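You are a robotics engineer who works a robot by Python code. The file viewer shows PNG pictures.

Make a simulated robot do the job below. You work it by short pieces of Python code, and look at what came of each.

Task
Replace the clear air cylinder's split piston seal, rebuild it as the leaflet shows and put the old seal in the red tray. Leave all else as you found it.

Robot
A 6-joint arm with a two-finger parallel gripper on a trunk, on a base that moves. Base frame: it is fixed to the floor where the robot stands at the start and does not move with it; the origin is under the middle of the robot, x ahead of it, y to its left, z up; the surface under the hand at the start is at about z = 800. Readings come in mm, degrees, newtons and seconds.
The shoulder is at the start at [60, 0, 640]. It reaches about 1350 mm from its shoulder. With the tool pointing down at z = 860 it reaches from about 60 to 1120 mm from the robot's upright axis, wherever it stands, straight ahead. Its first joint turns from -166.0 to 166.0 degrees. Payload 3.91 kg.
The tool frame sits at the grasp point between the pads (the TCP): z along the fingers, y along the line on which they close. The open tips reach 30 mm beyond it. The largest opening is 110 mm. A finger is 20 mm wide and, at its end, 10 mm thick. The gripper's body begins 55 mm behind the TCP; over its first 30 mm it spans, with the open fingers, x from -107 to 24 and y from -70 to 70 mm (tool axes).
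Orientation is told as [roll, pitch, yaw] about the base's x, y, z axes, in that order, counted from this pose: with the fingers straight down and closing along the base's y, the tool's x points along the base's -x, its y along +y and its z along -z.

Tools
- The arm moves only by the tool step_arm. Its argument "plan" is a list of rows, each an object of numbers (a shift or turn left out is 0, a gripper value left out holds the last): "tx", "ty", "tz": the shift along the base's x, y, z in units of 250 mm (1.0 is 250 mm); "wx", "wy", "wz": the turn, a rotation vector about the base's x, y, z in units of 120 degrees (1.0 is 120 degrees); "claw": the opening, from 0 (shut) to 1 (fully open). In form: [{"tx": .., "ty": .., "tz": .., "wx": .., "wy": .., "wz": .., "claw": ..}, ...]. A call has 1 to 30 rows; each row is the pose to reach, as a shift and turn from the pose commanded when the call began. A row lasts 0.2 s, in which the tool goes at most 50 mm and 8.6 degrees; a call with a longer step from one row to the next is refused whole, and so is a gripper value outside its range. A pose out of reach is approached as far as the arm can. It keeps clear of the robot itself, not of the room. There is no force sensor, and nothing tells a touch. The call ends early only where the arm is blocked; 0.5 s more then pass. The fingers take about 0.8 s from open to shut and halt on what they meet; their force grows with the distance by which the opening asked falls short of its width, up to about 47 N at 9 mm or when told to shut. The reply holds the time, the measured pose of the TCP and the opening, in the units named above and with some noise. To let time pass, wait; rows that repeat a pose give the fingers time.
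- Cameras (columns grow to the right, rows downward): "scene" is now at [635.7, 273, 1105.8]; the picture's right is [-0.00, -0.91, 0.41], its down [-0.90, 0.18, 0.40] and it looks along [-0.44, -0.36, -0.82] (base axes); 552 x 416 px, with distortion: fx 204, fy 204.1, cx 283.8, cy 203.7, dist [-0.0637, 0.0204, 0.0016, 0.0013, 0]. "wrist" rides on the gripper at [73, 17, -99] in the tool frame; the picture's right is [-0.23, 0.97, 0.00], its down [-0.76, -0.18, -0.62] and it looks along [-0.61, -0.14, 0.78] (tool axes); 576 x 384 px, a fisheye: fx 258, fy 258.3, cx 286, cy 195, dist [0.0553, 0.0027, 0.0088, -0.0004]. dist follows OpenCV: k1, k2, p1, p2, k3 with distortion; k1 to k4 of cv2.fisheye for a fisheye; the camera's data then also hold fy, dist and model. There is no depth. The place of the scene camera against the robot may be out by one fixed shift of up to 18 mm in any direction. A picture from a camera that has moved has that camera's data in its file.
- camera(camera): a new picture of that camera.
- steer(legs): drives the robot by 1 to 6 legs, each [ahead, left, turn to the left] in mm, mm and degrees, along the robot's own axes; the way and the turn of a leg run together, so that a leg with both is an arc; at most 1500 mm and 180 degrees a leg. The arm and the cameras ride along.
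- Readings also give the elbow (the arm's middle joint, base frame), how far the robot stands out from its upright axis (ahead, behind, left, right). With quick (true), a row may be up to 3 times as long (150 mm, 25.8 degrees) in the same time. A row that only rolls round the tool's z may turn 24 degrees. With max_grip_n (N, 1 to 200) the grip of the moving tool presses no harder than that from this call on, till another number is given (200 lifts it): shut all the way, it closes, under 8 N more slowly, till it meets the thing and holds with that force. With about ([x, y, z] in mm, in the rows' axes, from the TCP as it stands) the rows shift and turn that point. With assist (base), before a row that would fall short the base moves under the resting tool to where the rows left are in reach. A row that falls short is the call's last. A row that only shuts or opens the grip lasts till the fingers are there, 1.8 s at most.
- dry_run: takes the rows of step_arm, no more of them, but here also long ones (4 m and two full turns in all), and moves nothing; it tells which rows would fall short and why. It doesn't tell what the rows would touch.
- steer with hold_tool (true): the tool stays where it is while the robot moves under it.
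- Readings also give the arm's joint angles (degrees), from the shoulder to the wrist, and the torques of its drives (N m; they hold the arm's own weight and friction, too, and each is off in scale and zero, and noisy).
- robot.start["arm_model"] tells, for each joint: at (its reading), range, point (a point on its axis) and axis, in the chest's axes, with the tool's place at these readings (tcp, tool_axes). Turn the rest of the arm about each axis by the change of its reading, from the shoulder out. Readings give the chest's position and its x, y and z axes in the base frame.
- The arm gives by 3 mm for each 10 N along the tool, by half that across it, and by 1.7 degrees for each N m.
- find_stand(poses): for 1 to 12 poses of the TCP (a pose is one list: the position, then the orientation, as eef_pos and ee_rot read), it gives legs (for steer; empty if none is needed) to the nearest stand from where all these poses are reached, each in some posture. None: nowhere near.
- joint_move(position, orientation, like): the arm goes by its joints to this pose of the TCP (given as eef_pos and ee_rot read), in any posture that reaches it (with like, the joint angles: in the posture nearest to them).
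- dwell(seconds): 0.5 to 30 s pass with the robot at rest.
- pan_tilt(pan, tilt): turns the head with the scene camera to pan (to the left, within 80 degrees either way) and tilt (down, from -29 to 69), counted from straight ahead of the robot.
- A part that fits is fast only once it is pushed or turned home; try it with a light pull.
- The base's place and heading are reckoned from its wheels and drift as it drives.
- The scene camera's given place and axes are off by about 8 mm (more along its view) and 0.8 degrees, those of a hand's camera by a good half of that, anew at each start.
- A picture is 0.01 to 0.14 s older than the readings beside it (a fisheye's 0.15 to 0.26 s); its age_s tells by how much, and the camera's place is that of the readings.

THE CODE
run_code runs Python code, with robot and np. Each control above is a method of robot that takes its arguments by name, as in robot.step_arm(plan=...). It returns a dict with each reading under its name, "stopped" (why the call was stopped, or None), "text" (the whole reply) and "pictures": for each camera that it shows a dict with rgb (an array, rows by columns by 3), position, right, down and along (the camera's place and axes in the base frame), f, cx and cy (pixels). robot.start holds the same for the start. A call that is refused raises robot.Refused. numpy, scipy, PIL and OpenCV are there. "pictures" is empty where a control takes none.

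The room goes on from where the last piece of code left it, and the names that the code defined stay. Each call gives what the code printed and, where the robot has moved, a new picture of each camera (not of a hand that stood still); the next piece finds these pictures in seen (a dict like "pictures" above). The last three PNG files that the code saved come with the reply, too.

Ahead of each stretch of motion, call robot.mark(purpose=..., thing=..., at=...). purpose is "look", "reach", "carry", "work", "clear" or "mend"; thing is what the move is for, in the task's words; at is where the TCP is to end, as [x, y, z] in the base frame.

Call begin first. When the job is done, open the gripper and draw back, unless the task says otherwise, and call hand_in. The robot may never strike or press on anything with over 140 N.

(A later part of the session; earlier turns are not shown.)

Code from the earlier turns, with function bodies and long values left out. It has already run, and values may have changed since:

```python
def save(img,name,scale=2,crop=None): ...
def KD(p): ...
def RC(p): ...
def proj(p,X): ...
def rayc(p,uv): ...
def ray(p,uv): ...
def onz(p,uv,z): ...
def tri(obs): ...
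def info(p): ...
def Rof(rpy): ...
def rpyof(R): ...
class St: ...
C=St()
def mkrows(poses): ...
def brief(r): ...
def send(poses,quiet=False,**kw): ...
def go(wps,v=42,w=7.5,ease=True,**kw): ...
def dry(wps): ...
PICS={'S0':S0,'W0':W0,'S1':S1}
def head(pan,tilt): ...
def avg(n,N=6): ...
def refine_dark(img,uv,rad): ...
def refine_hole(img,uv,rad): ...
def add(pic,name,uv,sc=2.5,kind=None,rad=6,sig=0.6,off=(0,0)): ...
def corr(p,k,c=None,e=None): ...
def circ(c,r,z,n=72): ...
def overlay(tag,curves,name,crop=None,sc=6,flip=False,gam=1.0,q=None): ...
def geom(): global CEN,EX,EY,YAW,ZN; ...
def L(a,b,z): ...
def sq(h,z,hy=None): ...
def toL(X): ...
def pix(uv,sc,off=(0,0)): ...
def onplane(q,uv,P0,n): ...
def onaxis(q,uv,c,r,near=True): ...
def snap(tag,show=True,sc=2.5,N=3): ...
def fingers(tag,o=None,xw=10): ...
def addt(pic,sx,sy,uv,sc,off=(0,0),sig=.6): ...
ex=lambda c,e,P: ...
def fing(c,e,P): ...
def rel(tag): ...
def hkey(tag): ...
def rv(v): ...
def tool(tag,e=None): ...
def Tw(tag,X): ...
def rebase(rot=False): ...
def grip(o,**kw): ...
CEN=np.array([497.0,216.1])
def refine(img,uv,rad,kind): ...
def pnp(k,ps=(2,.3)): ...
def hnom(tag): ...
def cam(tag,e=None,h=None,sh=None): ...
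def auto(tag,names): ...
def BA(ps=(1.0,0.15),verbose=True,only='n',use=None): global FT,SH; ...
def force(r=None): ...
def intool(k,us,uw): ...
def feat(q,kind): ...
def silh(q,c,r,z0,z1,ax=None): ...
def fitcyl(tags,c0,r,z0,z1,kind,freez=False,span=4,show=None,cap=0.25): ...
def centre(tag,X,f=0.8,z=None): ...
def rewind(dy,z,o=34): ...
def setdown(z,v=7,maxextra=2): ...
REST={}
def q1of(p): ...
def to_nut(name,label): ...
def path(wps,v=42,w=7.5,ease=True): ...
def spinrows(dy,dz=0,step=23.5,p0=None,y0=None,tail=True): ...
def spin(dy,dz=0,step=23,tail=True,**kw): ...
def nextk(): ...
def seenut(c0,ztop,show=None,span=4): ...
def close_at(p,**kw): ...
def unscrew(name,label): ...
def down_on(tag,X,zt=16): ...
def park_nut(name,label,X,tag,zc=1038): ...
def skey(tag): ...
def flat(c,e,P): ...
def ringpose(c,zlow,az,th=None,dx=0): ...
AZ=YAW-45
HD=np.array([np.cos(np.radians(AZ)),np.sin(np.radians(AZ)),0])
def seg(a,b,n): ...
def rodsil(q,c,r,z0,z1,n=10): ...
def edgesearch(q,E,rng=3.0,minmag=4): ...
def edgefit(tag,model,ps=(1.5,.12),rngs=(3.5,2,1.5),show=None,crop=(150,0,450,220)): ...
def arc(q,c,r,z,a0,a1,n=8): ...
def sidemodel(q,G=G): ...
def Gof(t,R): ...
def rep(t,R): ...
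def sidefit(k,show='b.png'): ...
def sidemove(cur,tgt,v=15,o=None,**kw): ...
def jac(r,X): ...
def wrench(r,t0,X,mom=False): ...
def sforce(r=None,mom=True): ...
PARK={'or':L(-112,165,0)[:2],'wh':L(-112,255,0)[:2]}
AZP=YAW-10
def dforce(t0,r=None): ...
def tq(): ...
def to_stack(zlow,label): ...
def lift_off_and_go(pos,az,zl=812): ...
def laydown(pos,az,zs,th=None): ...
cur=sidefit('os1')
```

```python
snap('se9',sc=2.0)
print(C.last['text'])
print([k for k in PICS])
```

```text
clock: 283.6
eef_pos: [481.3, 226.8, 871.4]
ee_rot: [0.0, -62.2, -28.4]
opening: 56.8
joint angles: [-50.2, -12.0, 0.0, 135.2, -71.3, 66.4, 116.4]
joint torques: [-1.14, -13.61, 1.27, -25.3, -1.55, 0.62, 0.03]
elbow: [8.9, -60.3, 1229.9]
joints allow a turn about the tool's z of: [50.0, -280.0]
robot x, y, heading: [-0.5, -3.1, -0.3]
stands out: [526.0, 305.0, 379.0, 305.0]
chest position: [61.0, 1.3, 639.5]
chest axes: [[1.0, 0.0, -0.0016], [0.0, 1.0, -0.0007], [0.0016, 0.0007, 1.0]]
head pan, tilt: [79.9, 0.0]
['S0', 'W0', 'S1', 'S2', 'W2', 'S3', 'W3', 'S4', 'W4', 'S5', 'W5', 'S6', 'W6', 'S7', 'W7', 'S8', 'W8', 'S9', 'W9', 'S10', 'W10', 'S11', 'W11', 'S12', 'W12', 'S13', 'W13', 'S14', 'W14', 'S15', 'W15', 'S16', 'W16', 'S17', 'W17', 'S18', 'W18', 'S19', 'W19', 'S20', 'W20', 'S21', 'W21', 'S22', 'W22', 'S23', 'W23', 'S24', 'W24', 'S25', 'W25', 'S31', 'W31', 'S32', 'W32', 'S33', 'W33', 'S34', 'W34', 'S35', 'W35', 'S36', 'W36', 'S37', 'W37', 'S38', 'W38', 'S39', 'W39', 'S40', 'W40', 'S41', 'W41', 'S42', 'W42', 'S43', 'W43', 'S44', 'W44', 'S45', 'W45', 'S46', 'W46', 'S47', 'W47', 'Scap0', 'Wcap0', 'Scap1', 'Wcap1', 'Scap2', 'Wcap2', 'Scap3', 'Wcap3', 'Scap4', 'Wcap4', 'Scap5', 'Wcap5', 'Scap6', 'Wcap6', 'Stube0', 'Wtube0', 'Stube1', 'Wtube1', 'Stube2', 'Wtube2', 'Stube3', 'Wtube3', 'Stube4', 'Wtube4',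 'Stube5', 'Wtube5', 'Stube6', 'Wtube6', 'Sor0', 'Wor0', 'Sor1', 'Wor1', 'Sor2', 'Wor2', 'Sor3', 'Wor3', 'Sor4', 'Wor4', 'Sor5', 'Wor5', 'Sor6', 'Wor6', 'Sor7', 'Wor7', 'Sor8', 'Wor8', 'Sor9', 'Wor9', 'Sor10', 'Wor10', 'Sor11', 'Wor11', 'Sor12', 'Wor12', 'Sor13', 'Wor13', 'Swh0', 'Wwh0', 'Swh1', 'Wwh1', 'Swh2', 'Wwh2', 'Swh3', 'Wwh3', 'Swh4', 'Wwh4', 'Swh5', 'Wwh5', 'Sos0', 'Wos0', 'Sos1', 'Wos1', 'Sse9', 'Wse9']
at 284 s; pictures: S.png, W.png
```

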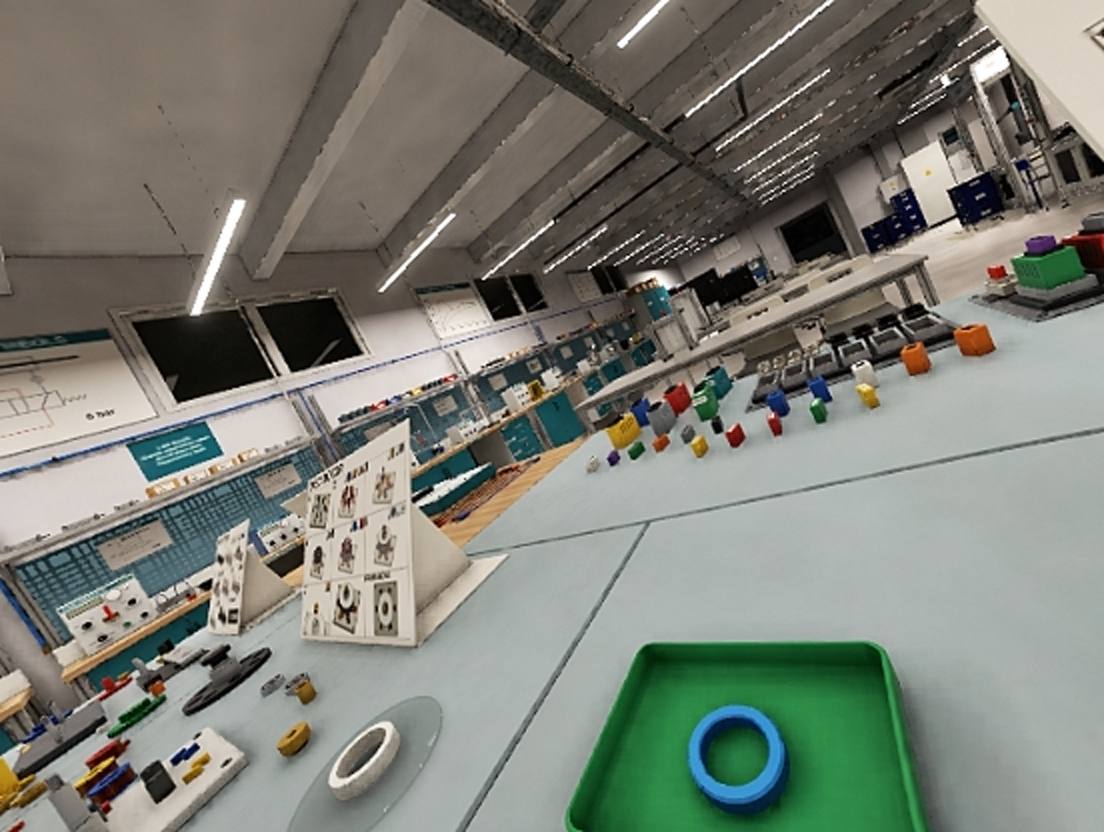

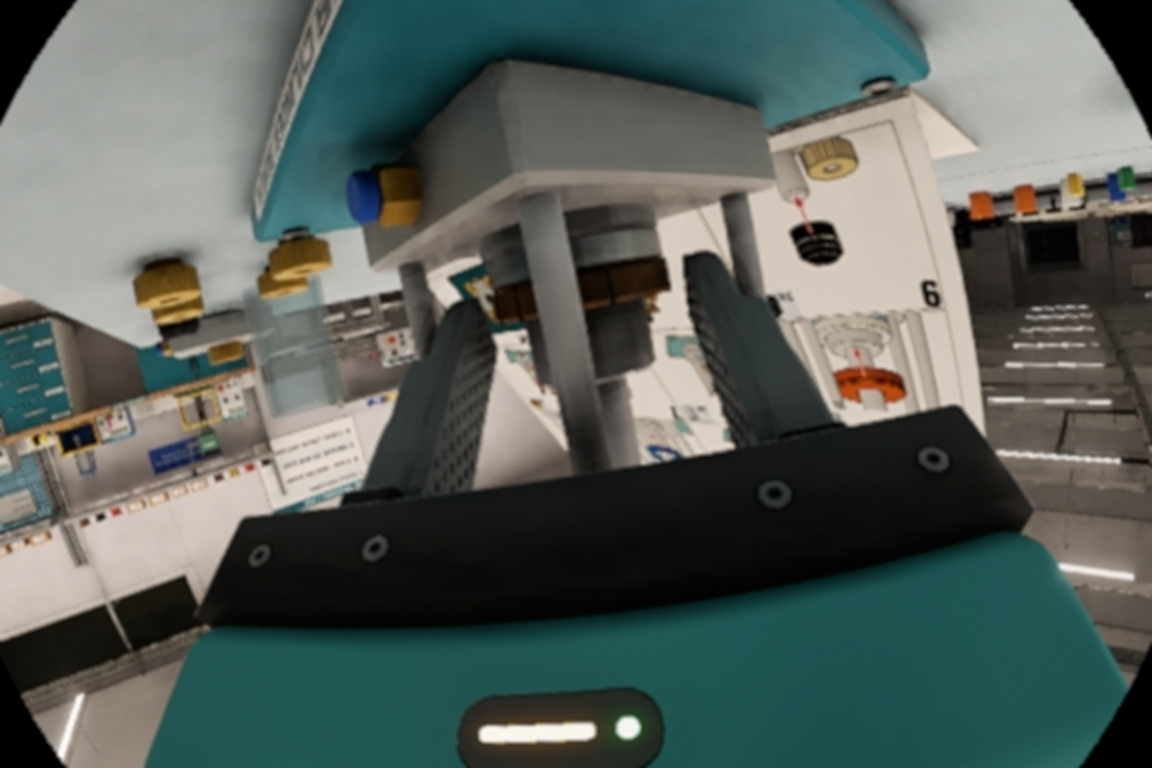

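```python
T0=tq();XR=np.r_[CEN,853.]
robot.mark(purpose="reach",thing="the split piston seal",at=[float(v) for v in C.p+[0,0,1.8]])
close_at(C.p+[0,0,1.8]);sforce()
cur=sidefit('os2')
```

```text
t 284.7 pos [481.3, 226.4, 874.7] rot [-0.2, -62.3, -28.1] open 47.8 stopped None | cmd [479.29 227.68 875.52] [ -0.   -62.   -28.37] 
   q [-50.3, -12.1, 0.0, 135.0, -71.2, 66.6, 116.0] tq [-0.25, -13.38, 0.72, -24.98, -1.64, 0.77, 0.15]
   force along -1.9 side 0.4 up 0.8 | moment [-0.12  0.14  0.03]
Wos2 seen [479.62 226.16 873.61] [ -0.15 -62.32 -28.16] read [481.3 226.4 874.7] | res [-0.3  0.2  0.3 -0.3  0.1 -0.1  0.2  0.1]
corner: along 1.9 side 0.3 z 850.8
at 285 s; pictures: scene, wrist, b.png
```

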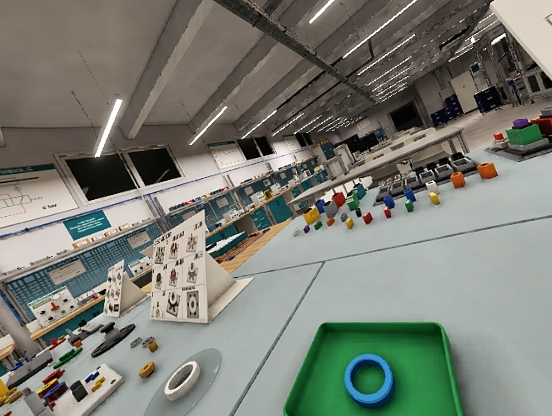

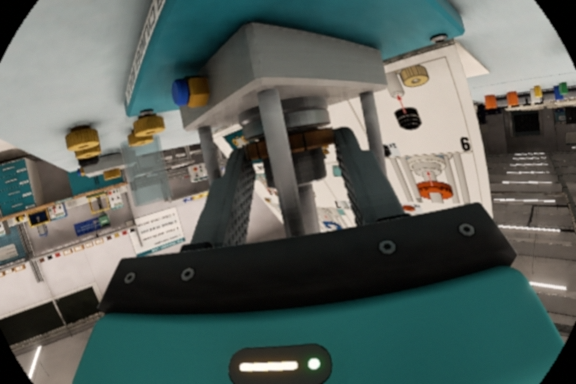

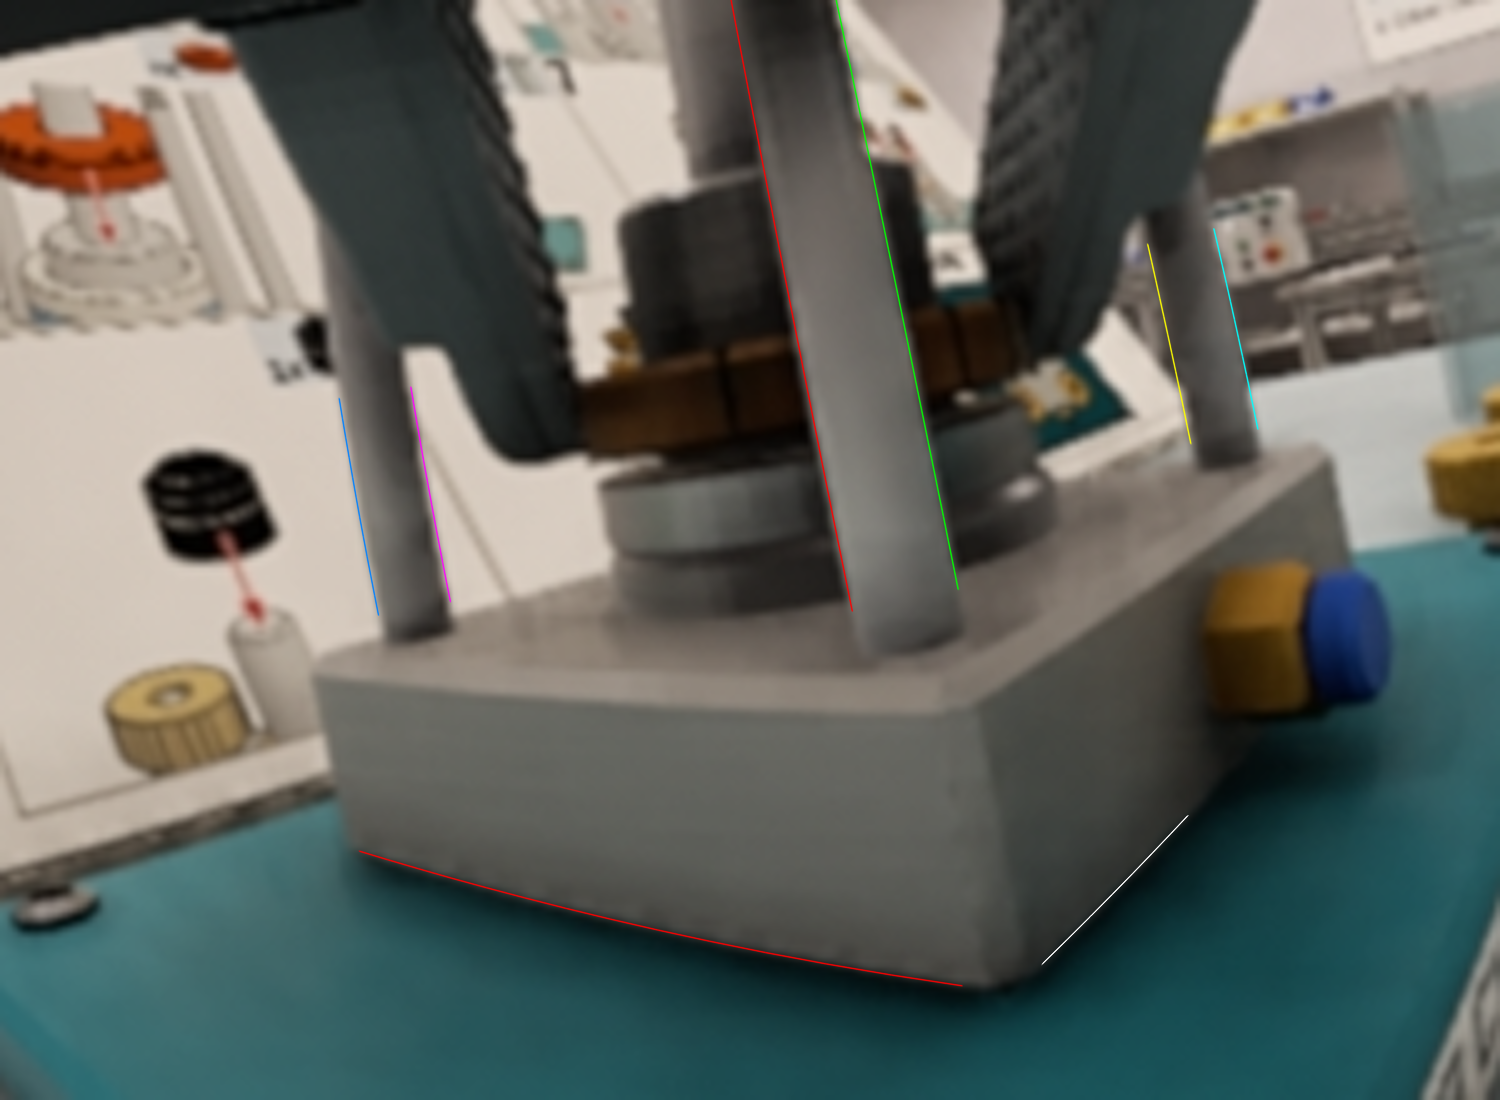

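```python
P_OS=C.p.copy()
robot.mark(purpose="carry",thing="the split piston seal",at=[float(C.p[0]),float(C.p[1]),1032.])
go([(C.p+[0,0,30],None,None)],v=9);sforce()
cur=sidefit('os3')
```

```text
t 286.4 pos [480.2, 226.6, 903.4] rot [-0.2, -62.3, -28.1] open 47.8 stopped None | cmd [479.29 227.68 905.52] [ -0.   -62.   -28.37] 
   q [-50.4, -13.7, 0.0, 132.8, -69.7, 67.9, 112.3] tq [-0.9, -12.18, 0.54, -25.69, -1.54, 0.67, 0.09]
   force along -1.1 side -2.6 up 0.7 | moment [0.34 0.01 0.58]
Wos3 seen [479.06 226.6  903.4 ] [ -0.16 -62.29 -28.15] read [480.2 226.6 903.4] | res [-0.2  0.3  0.3 -0.2  0.3 -0.3  9.   9. ]
corner: along 1.2 side 0.4 z 880.6
at 286 s; pictures: scene, wrist, b.png
```

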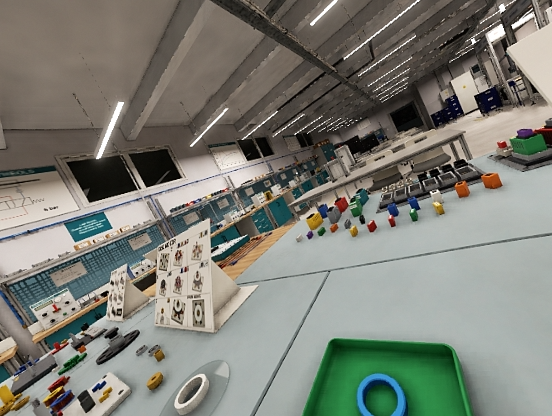

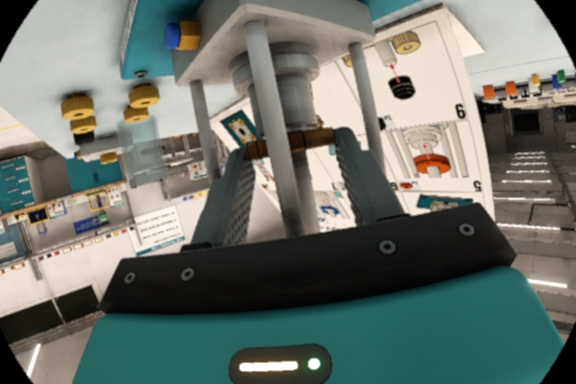

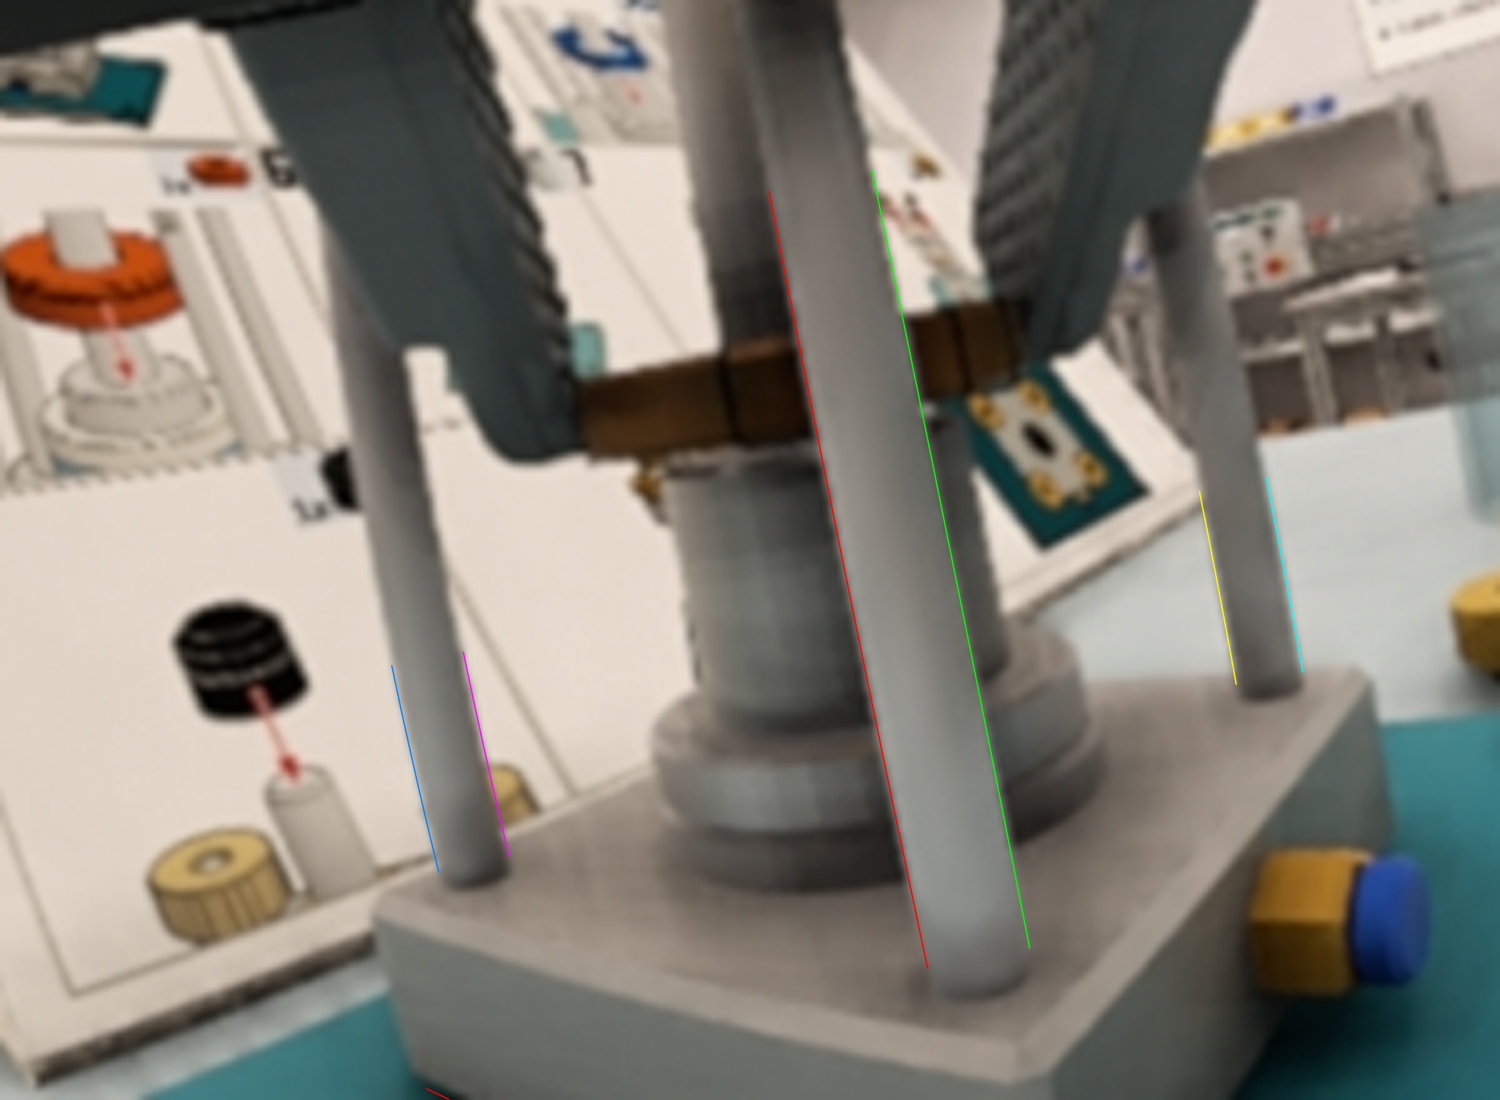

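```python
for k in ['S0','W0','S1','S2','W2','S3','W3','S4','W4','S5','S6','S7','S8','S9','S10']:
    p=PICS[k];print(k,p['position'].round(),p['along'].round(2),p.get('head'))
save(PICS['S0']['rgb'],'a.png',2.5);save(PICS['W0']['rgb'],'b.png',2.5);save(PICS['S1']['rgb'],'c.png',2.5)
```

```text
S0 [ 636.  273. 1106.] [-0.44 -0.36 -0.82] (-24, 26)
W0 [ 505.  338. 1182.] [ 0.61 -0.14 -0.78] None
S1 [ 659.  390. 1113.] [-0.26  0.55 -0.79] (35, 15)
S2 [ 424.  108. 1070.] [ 0.08  0.6  -0.8 ] (35, 15)
W2 [ 281.   14. 1037.] [ 0.95  0.13 -0.29] [34.9, 14.9]
S3 [ 501.   64. 1112.] [ 0.79  0.28 -0.54] (3, -22)
W3 [ 280.   13. 1038.] [ 0.95  0.13 -0.29] None
S4 [ 534.  228. 1079.] [-0.45 -0.13 -0.88] (0, 28)
W4 [ 410.  209. 1163.] [ 0.62  0.04 -0.78] [0.1, 27.9]
S5 [ 548.  233. 1024.] [-0.45 -0.13 -0.88] [0.1, 27.9]
S6 [ 547.  231. 1041.] [-0.45 -0.14 -0.88] [0.1, 27.9]
S7 [ 547.  231. 1071.] [-0.45 -0.14 -0.88] [0.1, 27.9]
S8 [516. -48. 856.] [-0.45 -0.13 -0.88] [0.1, 27.9]
S9 [515. -48. 847.] [-0.45 -0.13 -0.88] [0.1, 27.9]
S10 [ 437.  144. 1025.] [ 0.36  0.3  -0.88] [0.1, 27.9]
at 286 s; pictures: a.png, b.png, c.png
```

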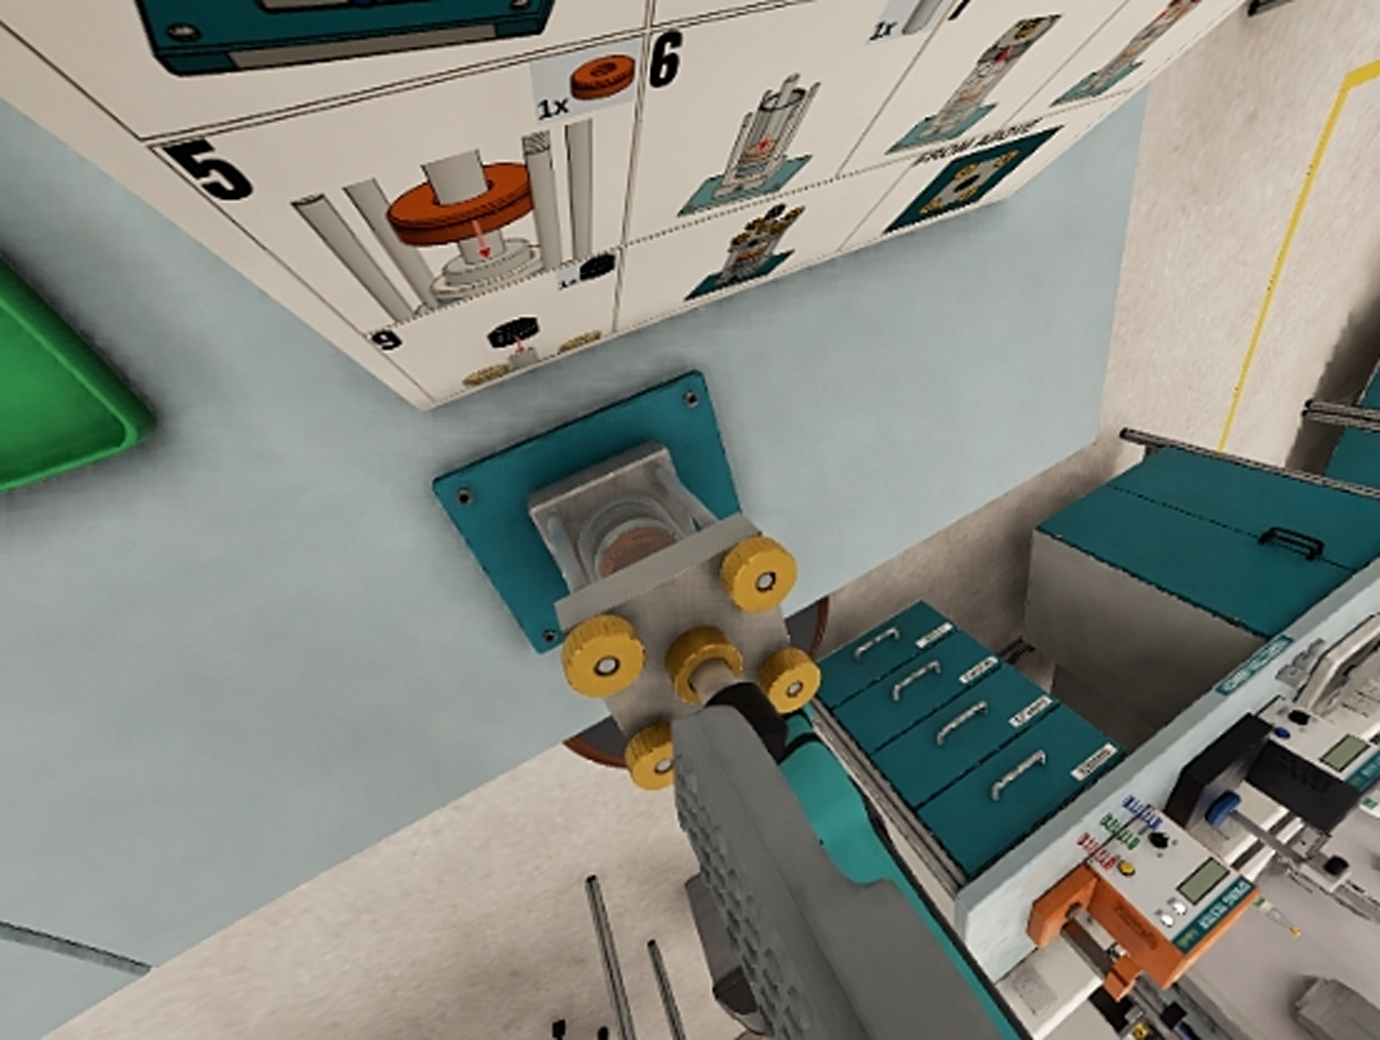

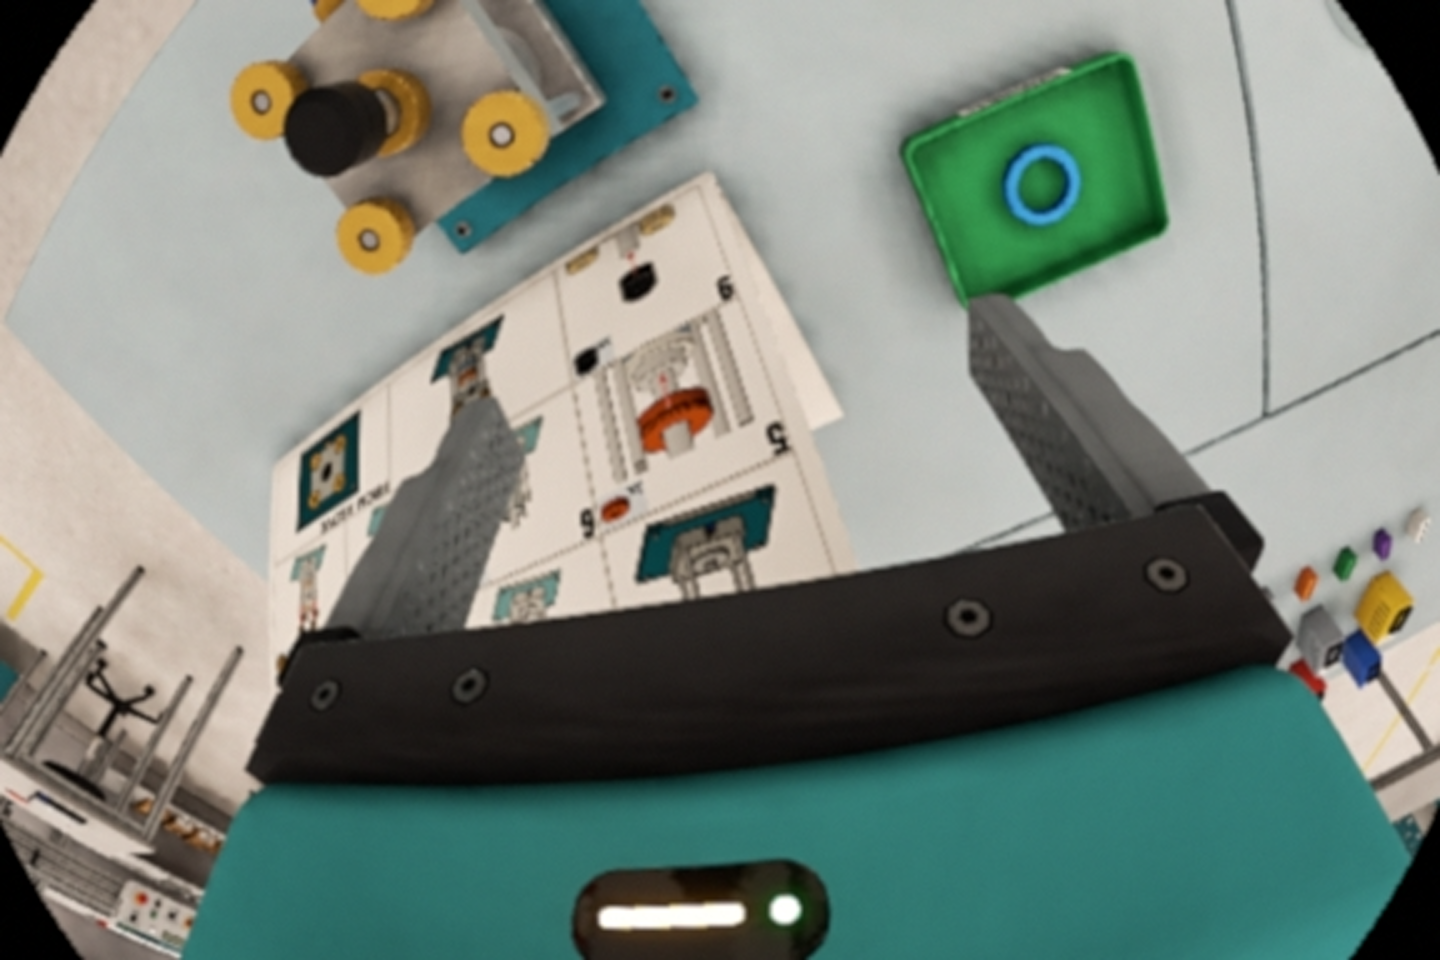

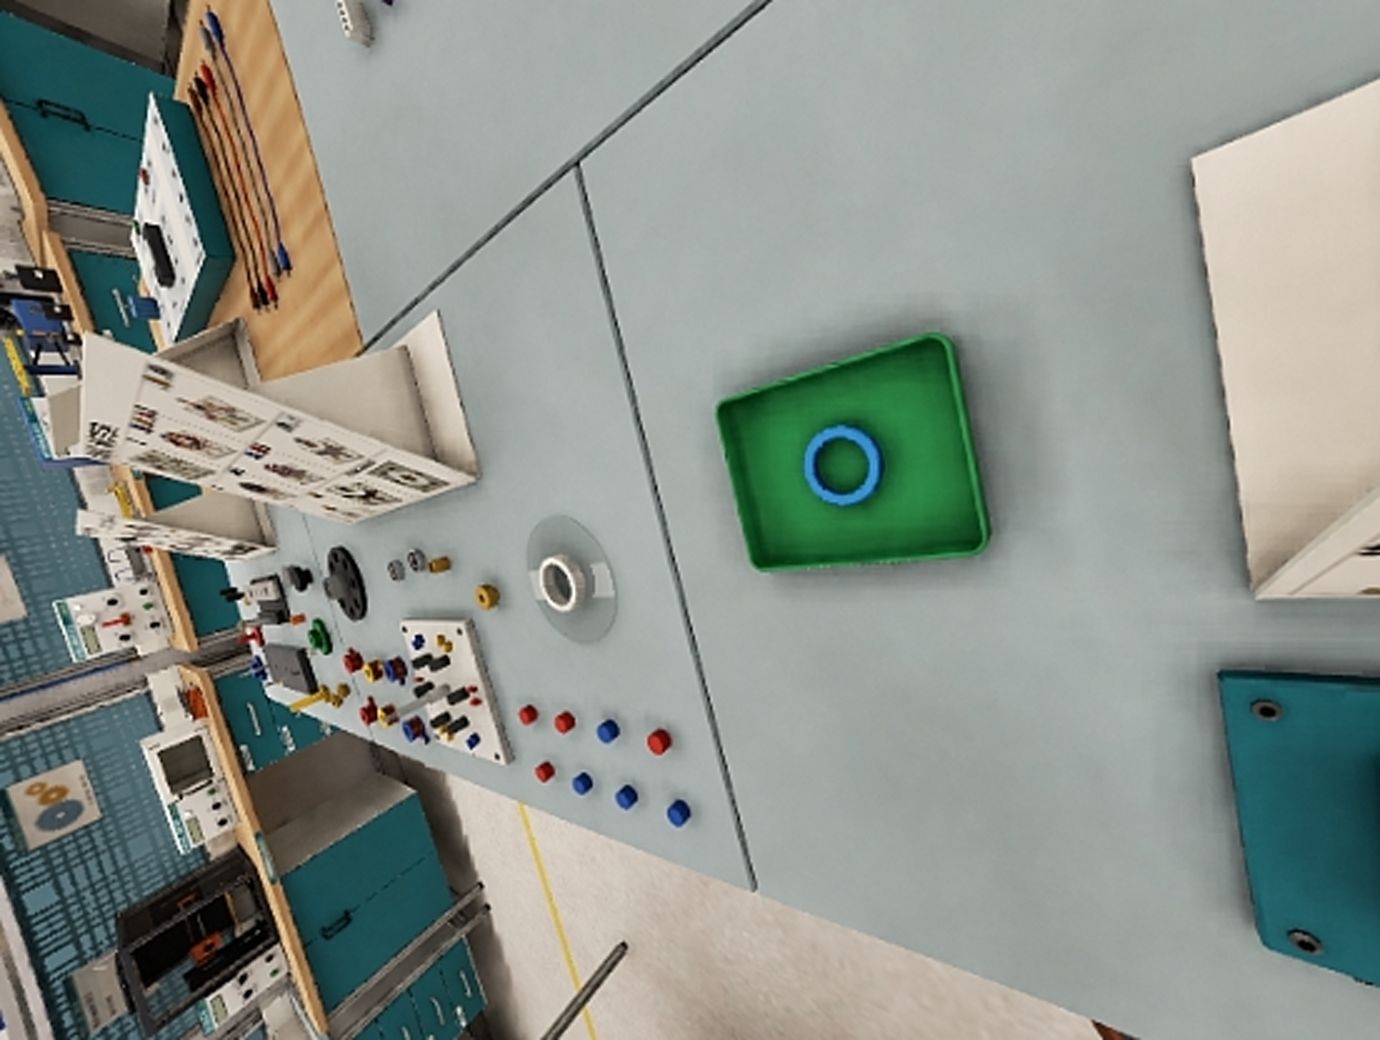

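```python
A_=np.arange(-250,1100,2.);B_=np.arange(700,-700,-2.)
AA,BB=np.meshgrid(A_[::-1],B_,indexing='ij')
XX=np.c_[CEN+AA.reshape(-1,1)*EX+BB.reshape(-1,1)*EY,np.full(AA.size,803.)]
def leaf_block(cp,X):
    c=toL(cp);x=np.c_[(X[:,:2]-CEN)@EX,(X[:,:2]-CEN)@EY,X[:,2]]
    n=np.array([np.cos(np.radians(30)),0,-np.sin(np.radians(30))]);p0=np.array([106,0,800.])
    d=x-c;t=((p0-c)@n)/(d@n+1e-9);h=c+d*t[:,None]
    return (t>0)&(t<1)&(h[:,1]>-360)&(h[:,1]<72)&(h[:,2]>795)&(h[:,2]<1066)
best=np.zeros(AA.size);img=np.zeros((AA.size,3),np.uint8);who=np.full(AA.size,-1)
keys=[k for k in PICS if k[0]=='S']
for i,k in enumerate(keys):
    q=PICS[k];Xc=(XX-q['position'])@RC(q);uv=proj(q,XX);H,W=q['rgb'].shape[:2]
    ok=(Xc[:,2]>30)&(np.hypot(Xc[:,0],Xc[:,1])<1.9*Xc[:,2])&(uv[:,0]>1)&(uv[:,0]<W-2)&(uv[:,1]>1)&(uv[:,1]<H-2)&~leaf_block(q['position'],XX)
    if q.get('head') is not None and abs(q['head'][0])<30 and q['head'][1]>20: ok&=~((uv[:,1]>215)&(abs(uv[:,0]-284)<190))
    dd=np.linalg.norm(XX-q['position'],axis=1);s=ok*((q['position'][2]-803)/dd)**2/dd**.5
    m=s>best;best[m]=s[m];who[m]=i;img[m]=q['rgb'][uv[m,1].round().astype(int),uv[m,0].round().astype(int)]
save(img.reshape(*AA.shape,3),'a.png',2)
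```

```text
at 286 s; pictures: a.png
```

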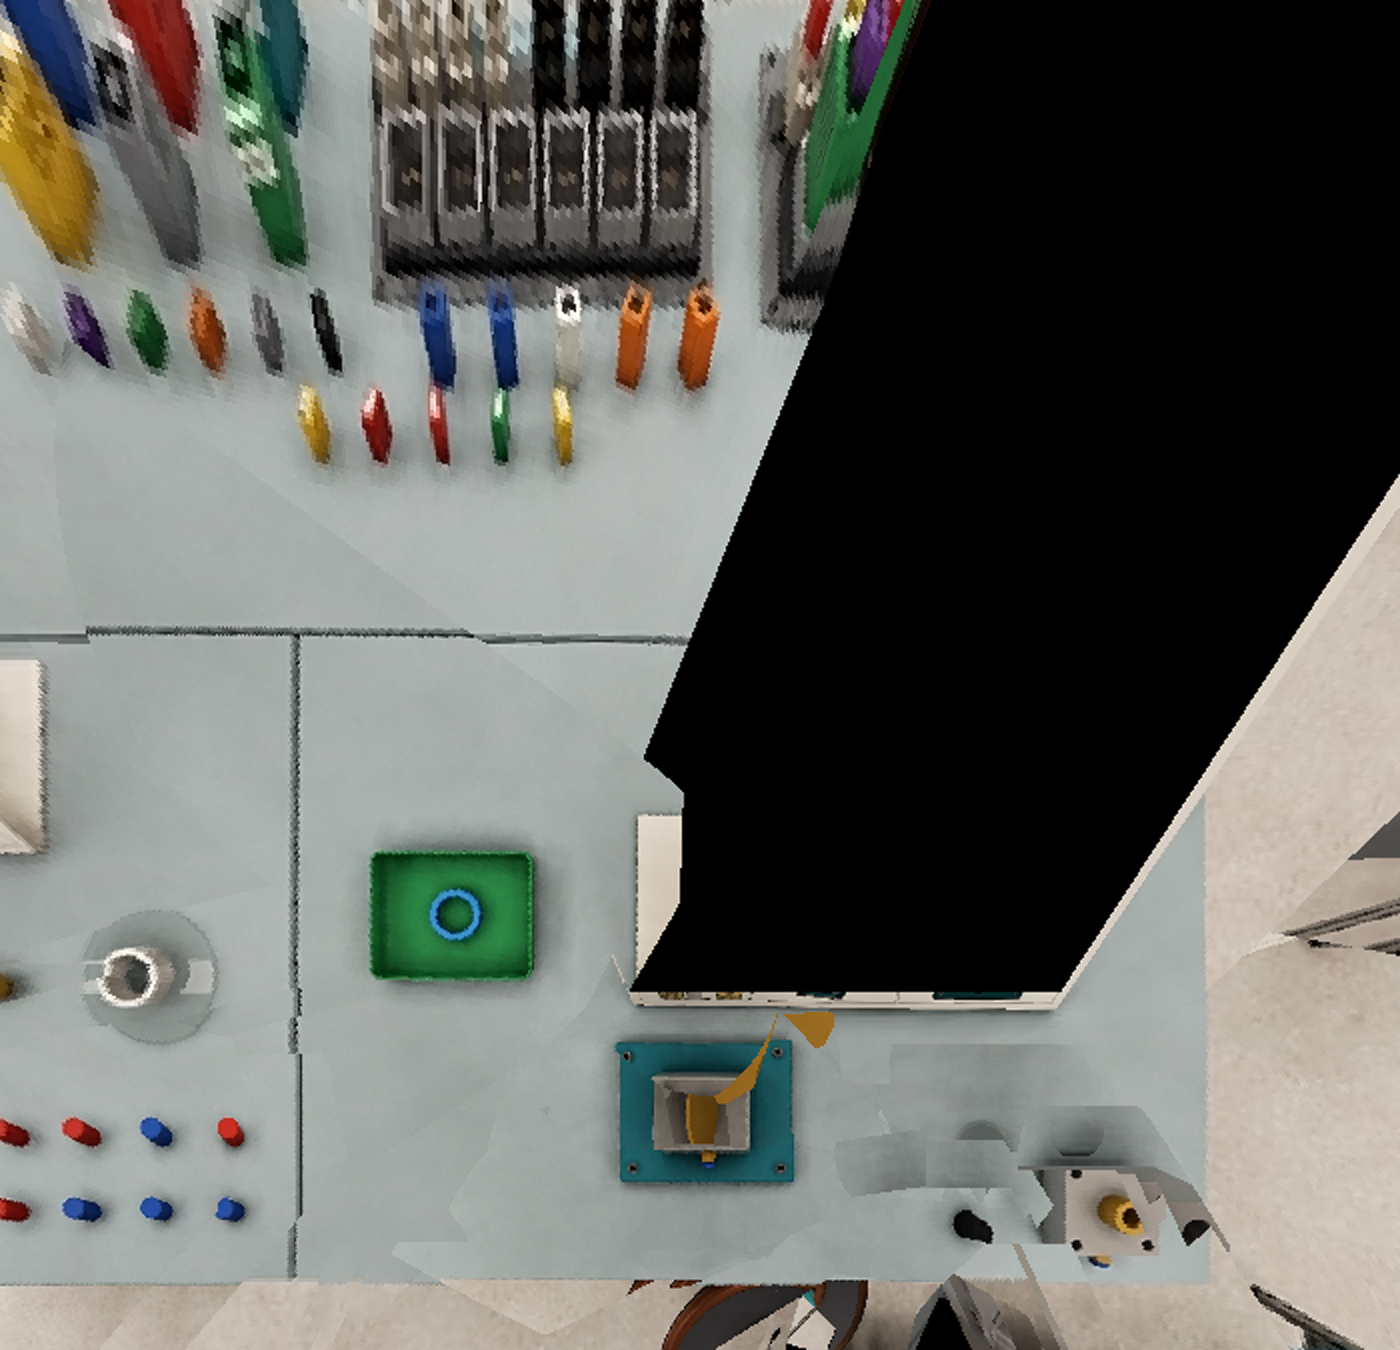

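```python
save(PICS['W2']['rgb'][::-1,::-1],'a.png',2.5);save(PICS['S3']['rgb'],'b.png',2.5);save(PICS['Wcap5']['rgb'][::-1,::-1],'c.png',2.5)
for k in PICS:
    if k[0]=='S': print(k,toL(PICS[k]['position']).round(),PICS[k]['along'].round(2),end=' | ')
```

```text
S0 [ 149.   15. 1106.] [-0.44 -0.36 -0.82] | S1 [ 205.  120. 1113.] [-0.26  0.55 -0.79] | S2 [-101.  -83. 1070.] [ 0.08  0.6  -0.8 ] | S3 [ -40. -147. 1112.] [ 0.79  0.28 -0.54] | S4 [  39.    1. 1079.] [-0.45 -0.13 -0.88] | S5 [  54.    2. 1024.] [-0.45 -0.13 -0.88] | S6 [  52.    0. 1041.] [-0.45 -0.14 -0.88] | S7 [  52.   -0. 1071.] [-0.45 -0.14 -0.88] | S8 [ -58. -259.  856.] [-0.45 -0.13 -0.88] | S9 [ -59. -259.  847.] [-0.45 -0.13 -0.88] | S10 [ -78.  -52. 1025.] [ 0.36  0.3  -0.88] | S11 [-79. -53. 991.] [ 0.36  0.3  -0.88] | S12 [ 18. -29. 992.] [-0.44 -0.16 -0.88] | S13 [-83. -26. 992.] [ 0.46  0.07 -0.88] | S14 [-83. -26. 992.] [ 0.46  0.07 -0.88] | S15 [  4. -71. 994.] [-0.4   0.24 -0.88] | S16 [ -9.  14. 995.] [-0.08 -0.45 -0.89] | S17 [-85. -25. 995.] [ 0.46  0.06 -0.89] | S18 [-79. -53. 995.] [ 0.36  0.3  -0.89] | S19 [-84. -25. 995.] [ 0.46  0.07 -0.89] | S20 [-81. -53. 995.] [ 0.36  0.3  -0.89] | S21 [-84. -25. 998.] [ 0.47  0.06 -0.88] | S22 [ -84.  -26. 1020.] [ 0.46  0.06 -0.88] | S23 [ -55. -190.  864.] [-0.42 -0.2  -0.88] | S24 [ -78.    7. 1016.] [ 0.33  0.33 -0.89] | S25 [ -78.    7. 1016.] [ 0.33  0.33 -0.89] | S31 [-77.   8. 991.] [ 0.33  0.33 -0.89] | S32 [-78.   7. 993.] [ 0.33  0.33 -0.88] | S33 [-78.   8. 994.] [ 0.33  0.33 -0.88] | S34 [-77.   8. 996.] [ 0.33  0.33 -0.89] | S35 [-84.  33. 999.] [ 0.44  0.14 -0.89] | S36 [ -15.  -51. 1018.] [ 0.38  0.27 -0.88] | S37 [-15. -49. 990.] [ 0.38  0.27 -0.89] | S38 [-15. -51. 992.] [ 0.37  0.28 -0.89] | S39 [-15. -51. 992.] [ 0.38  0.28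 -0.88] | S40 [-16. -51. 994.] [ 0.38  0.27 -0.88] | S41 [-17. -25. 998.] [ 0.46  0.06 -0.89] | S42 [ -13.   11. 1016.] [ 0.34  0.32 -0.88] | S43 [-13.   8. 990.] [ 0.34  0.32 -0.89] | S44 [-12.  10. 992.] [ 0.34  0.32 -0.89] | S45 [-12.  10. 993.] [ 0.34  0.32 -0.89] | S46 [-12.  10. 994.] [ 0.34  0.32 -0.89] | S47 [-18.  34. 998.] [ 0.45  0.12 -0.89] | Scap0 [  53.   -1. 1023.] [-0.45 -0.13 -0.88] | Scap1 [ 50.   1. 970.] [-0.45 -0.13 -0.88] | Scap2 [ 52.   0. 970.] [-0.45 -0.13 -0.88] | Scap3 [ 52.  -0. 985.] [-0.45 -0.14 -0.88] | Scap4 [  51.    0. 1062.] [-0.45 -0.14 -0.88] | Scap5 [ -30. -374.  871.] [-0.45 -0.13 -0.88] | Scap6 [ -31. -375.  849.] [-0.45 -0.13 -0.88] | Stube0 [  50.    2. 1016.] [-0.45 -0.13 -0.88] | Stube1 [ 51.  -1. 954.] [-0.45 -0.14 -0.88] | Stube2 [ 52.  -0. 954.] [-0.45 -0.14 -0.88] | Stube3 [ 52.   1. 978.] [-0.45 -0.14 -0.88] | Stube4 [  52.   -0. 1127.] [-0.45 -0.14 -0.88] | Stube5 [  16. -276.  919.] [-0.45 -0.14 -0.88] | Stube6 [  16. -277.  917.] [-0.45 -0.14 -0.88] | Sor0 [-63.  62. 946.] [ 0.5  -0.27 -0.83] | Sor1 [ -21.  185. 1042.] [ 0.6   0.79 -0.08] | Sor2 [  22.  145. 1041.] [ 0.6   0.79 -0.08] | Sor3 [  37.  128. 1042.] [ 0.6   0.79 -0.08] | Sor4 [  37.  129. 1041.] [ 0.6   0.79 -0.09] | Sor5 [  37.  128. 1047.] [ 0.6   0.79 -0.08] | Sor6 [  40.  130. 1040.] [ 0.61  0.79 -0.1 ] | Sor7 [  41.  132. 1046.] [ 0.61  0.79 -0.09] | Sor8 [  37.  129. 1054.] [ 0.6   0.79 -0.08] | Sor9 [  38.  129. 1110.] [ 0.6   0.79 -0.08] | Sor10 [  38.  129. 1181.] [ 0.6   0.79 -0.08] | Sor11 [-157.  289.  988.] [ 0.04  1.   -0.08] | Sor12 [-157.  289.  974.] [ 0.04  1.   -0.08] | Sor13 [-158.  289.  973.] [ 0.04  1.   -0.08] | Swh0 [  21.  145. 1032.] [ 0.61  0.79 -0.08] | Swh1 [  38.  129. 1030.] [ 0.61  0.79 -0.08] | Swh2 [  38.  129. 1031.] [ 0.61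  0.79 -0.08] | Swh3 [  38.  127. 1054.] [ 0.61  0.79 -0.08] | Swh4 [-157.  381.  971.] [ 0.04  1.   -0.08] | Swh5 [-158.  379.  971.] [ 0.04  1.   -0.08] | Sos0 [  23.  143. 1024.] [ 0.6   0.79 -0.08] | Sos1 [  37.  128. 1021.] [ 0.6   0.79 -0.08] | Sse9 [  37.  128. 1021.] [ 0.6   0.79 -0.08] | Sos2 [  38.  129. 1023.] [ 0.6   0.79 -0.08] | Sos3 [  37.  129. 1052.] [ 0.6   0.79 -0.08] |
at 286 s; pictures: a.png, b.png, c.png
```

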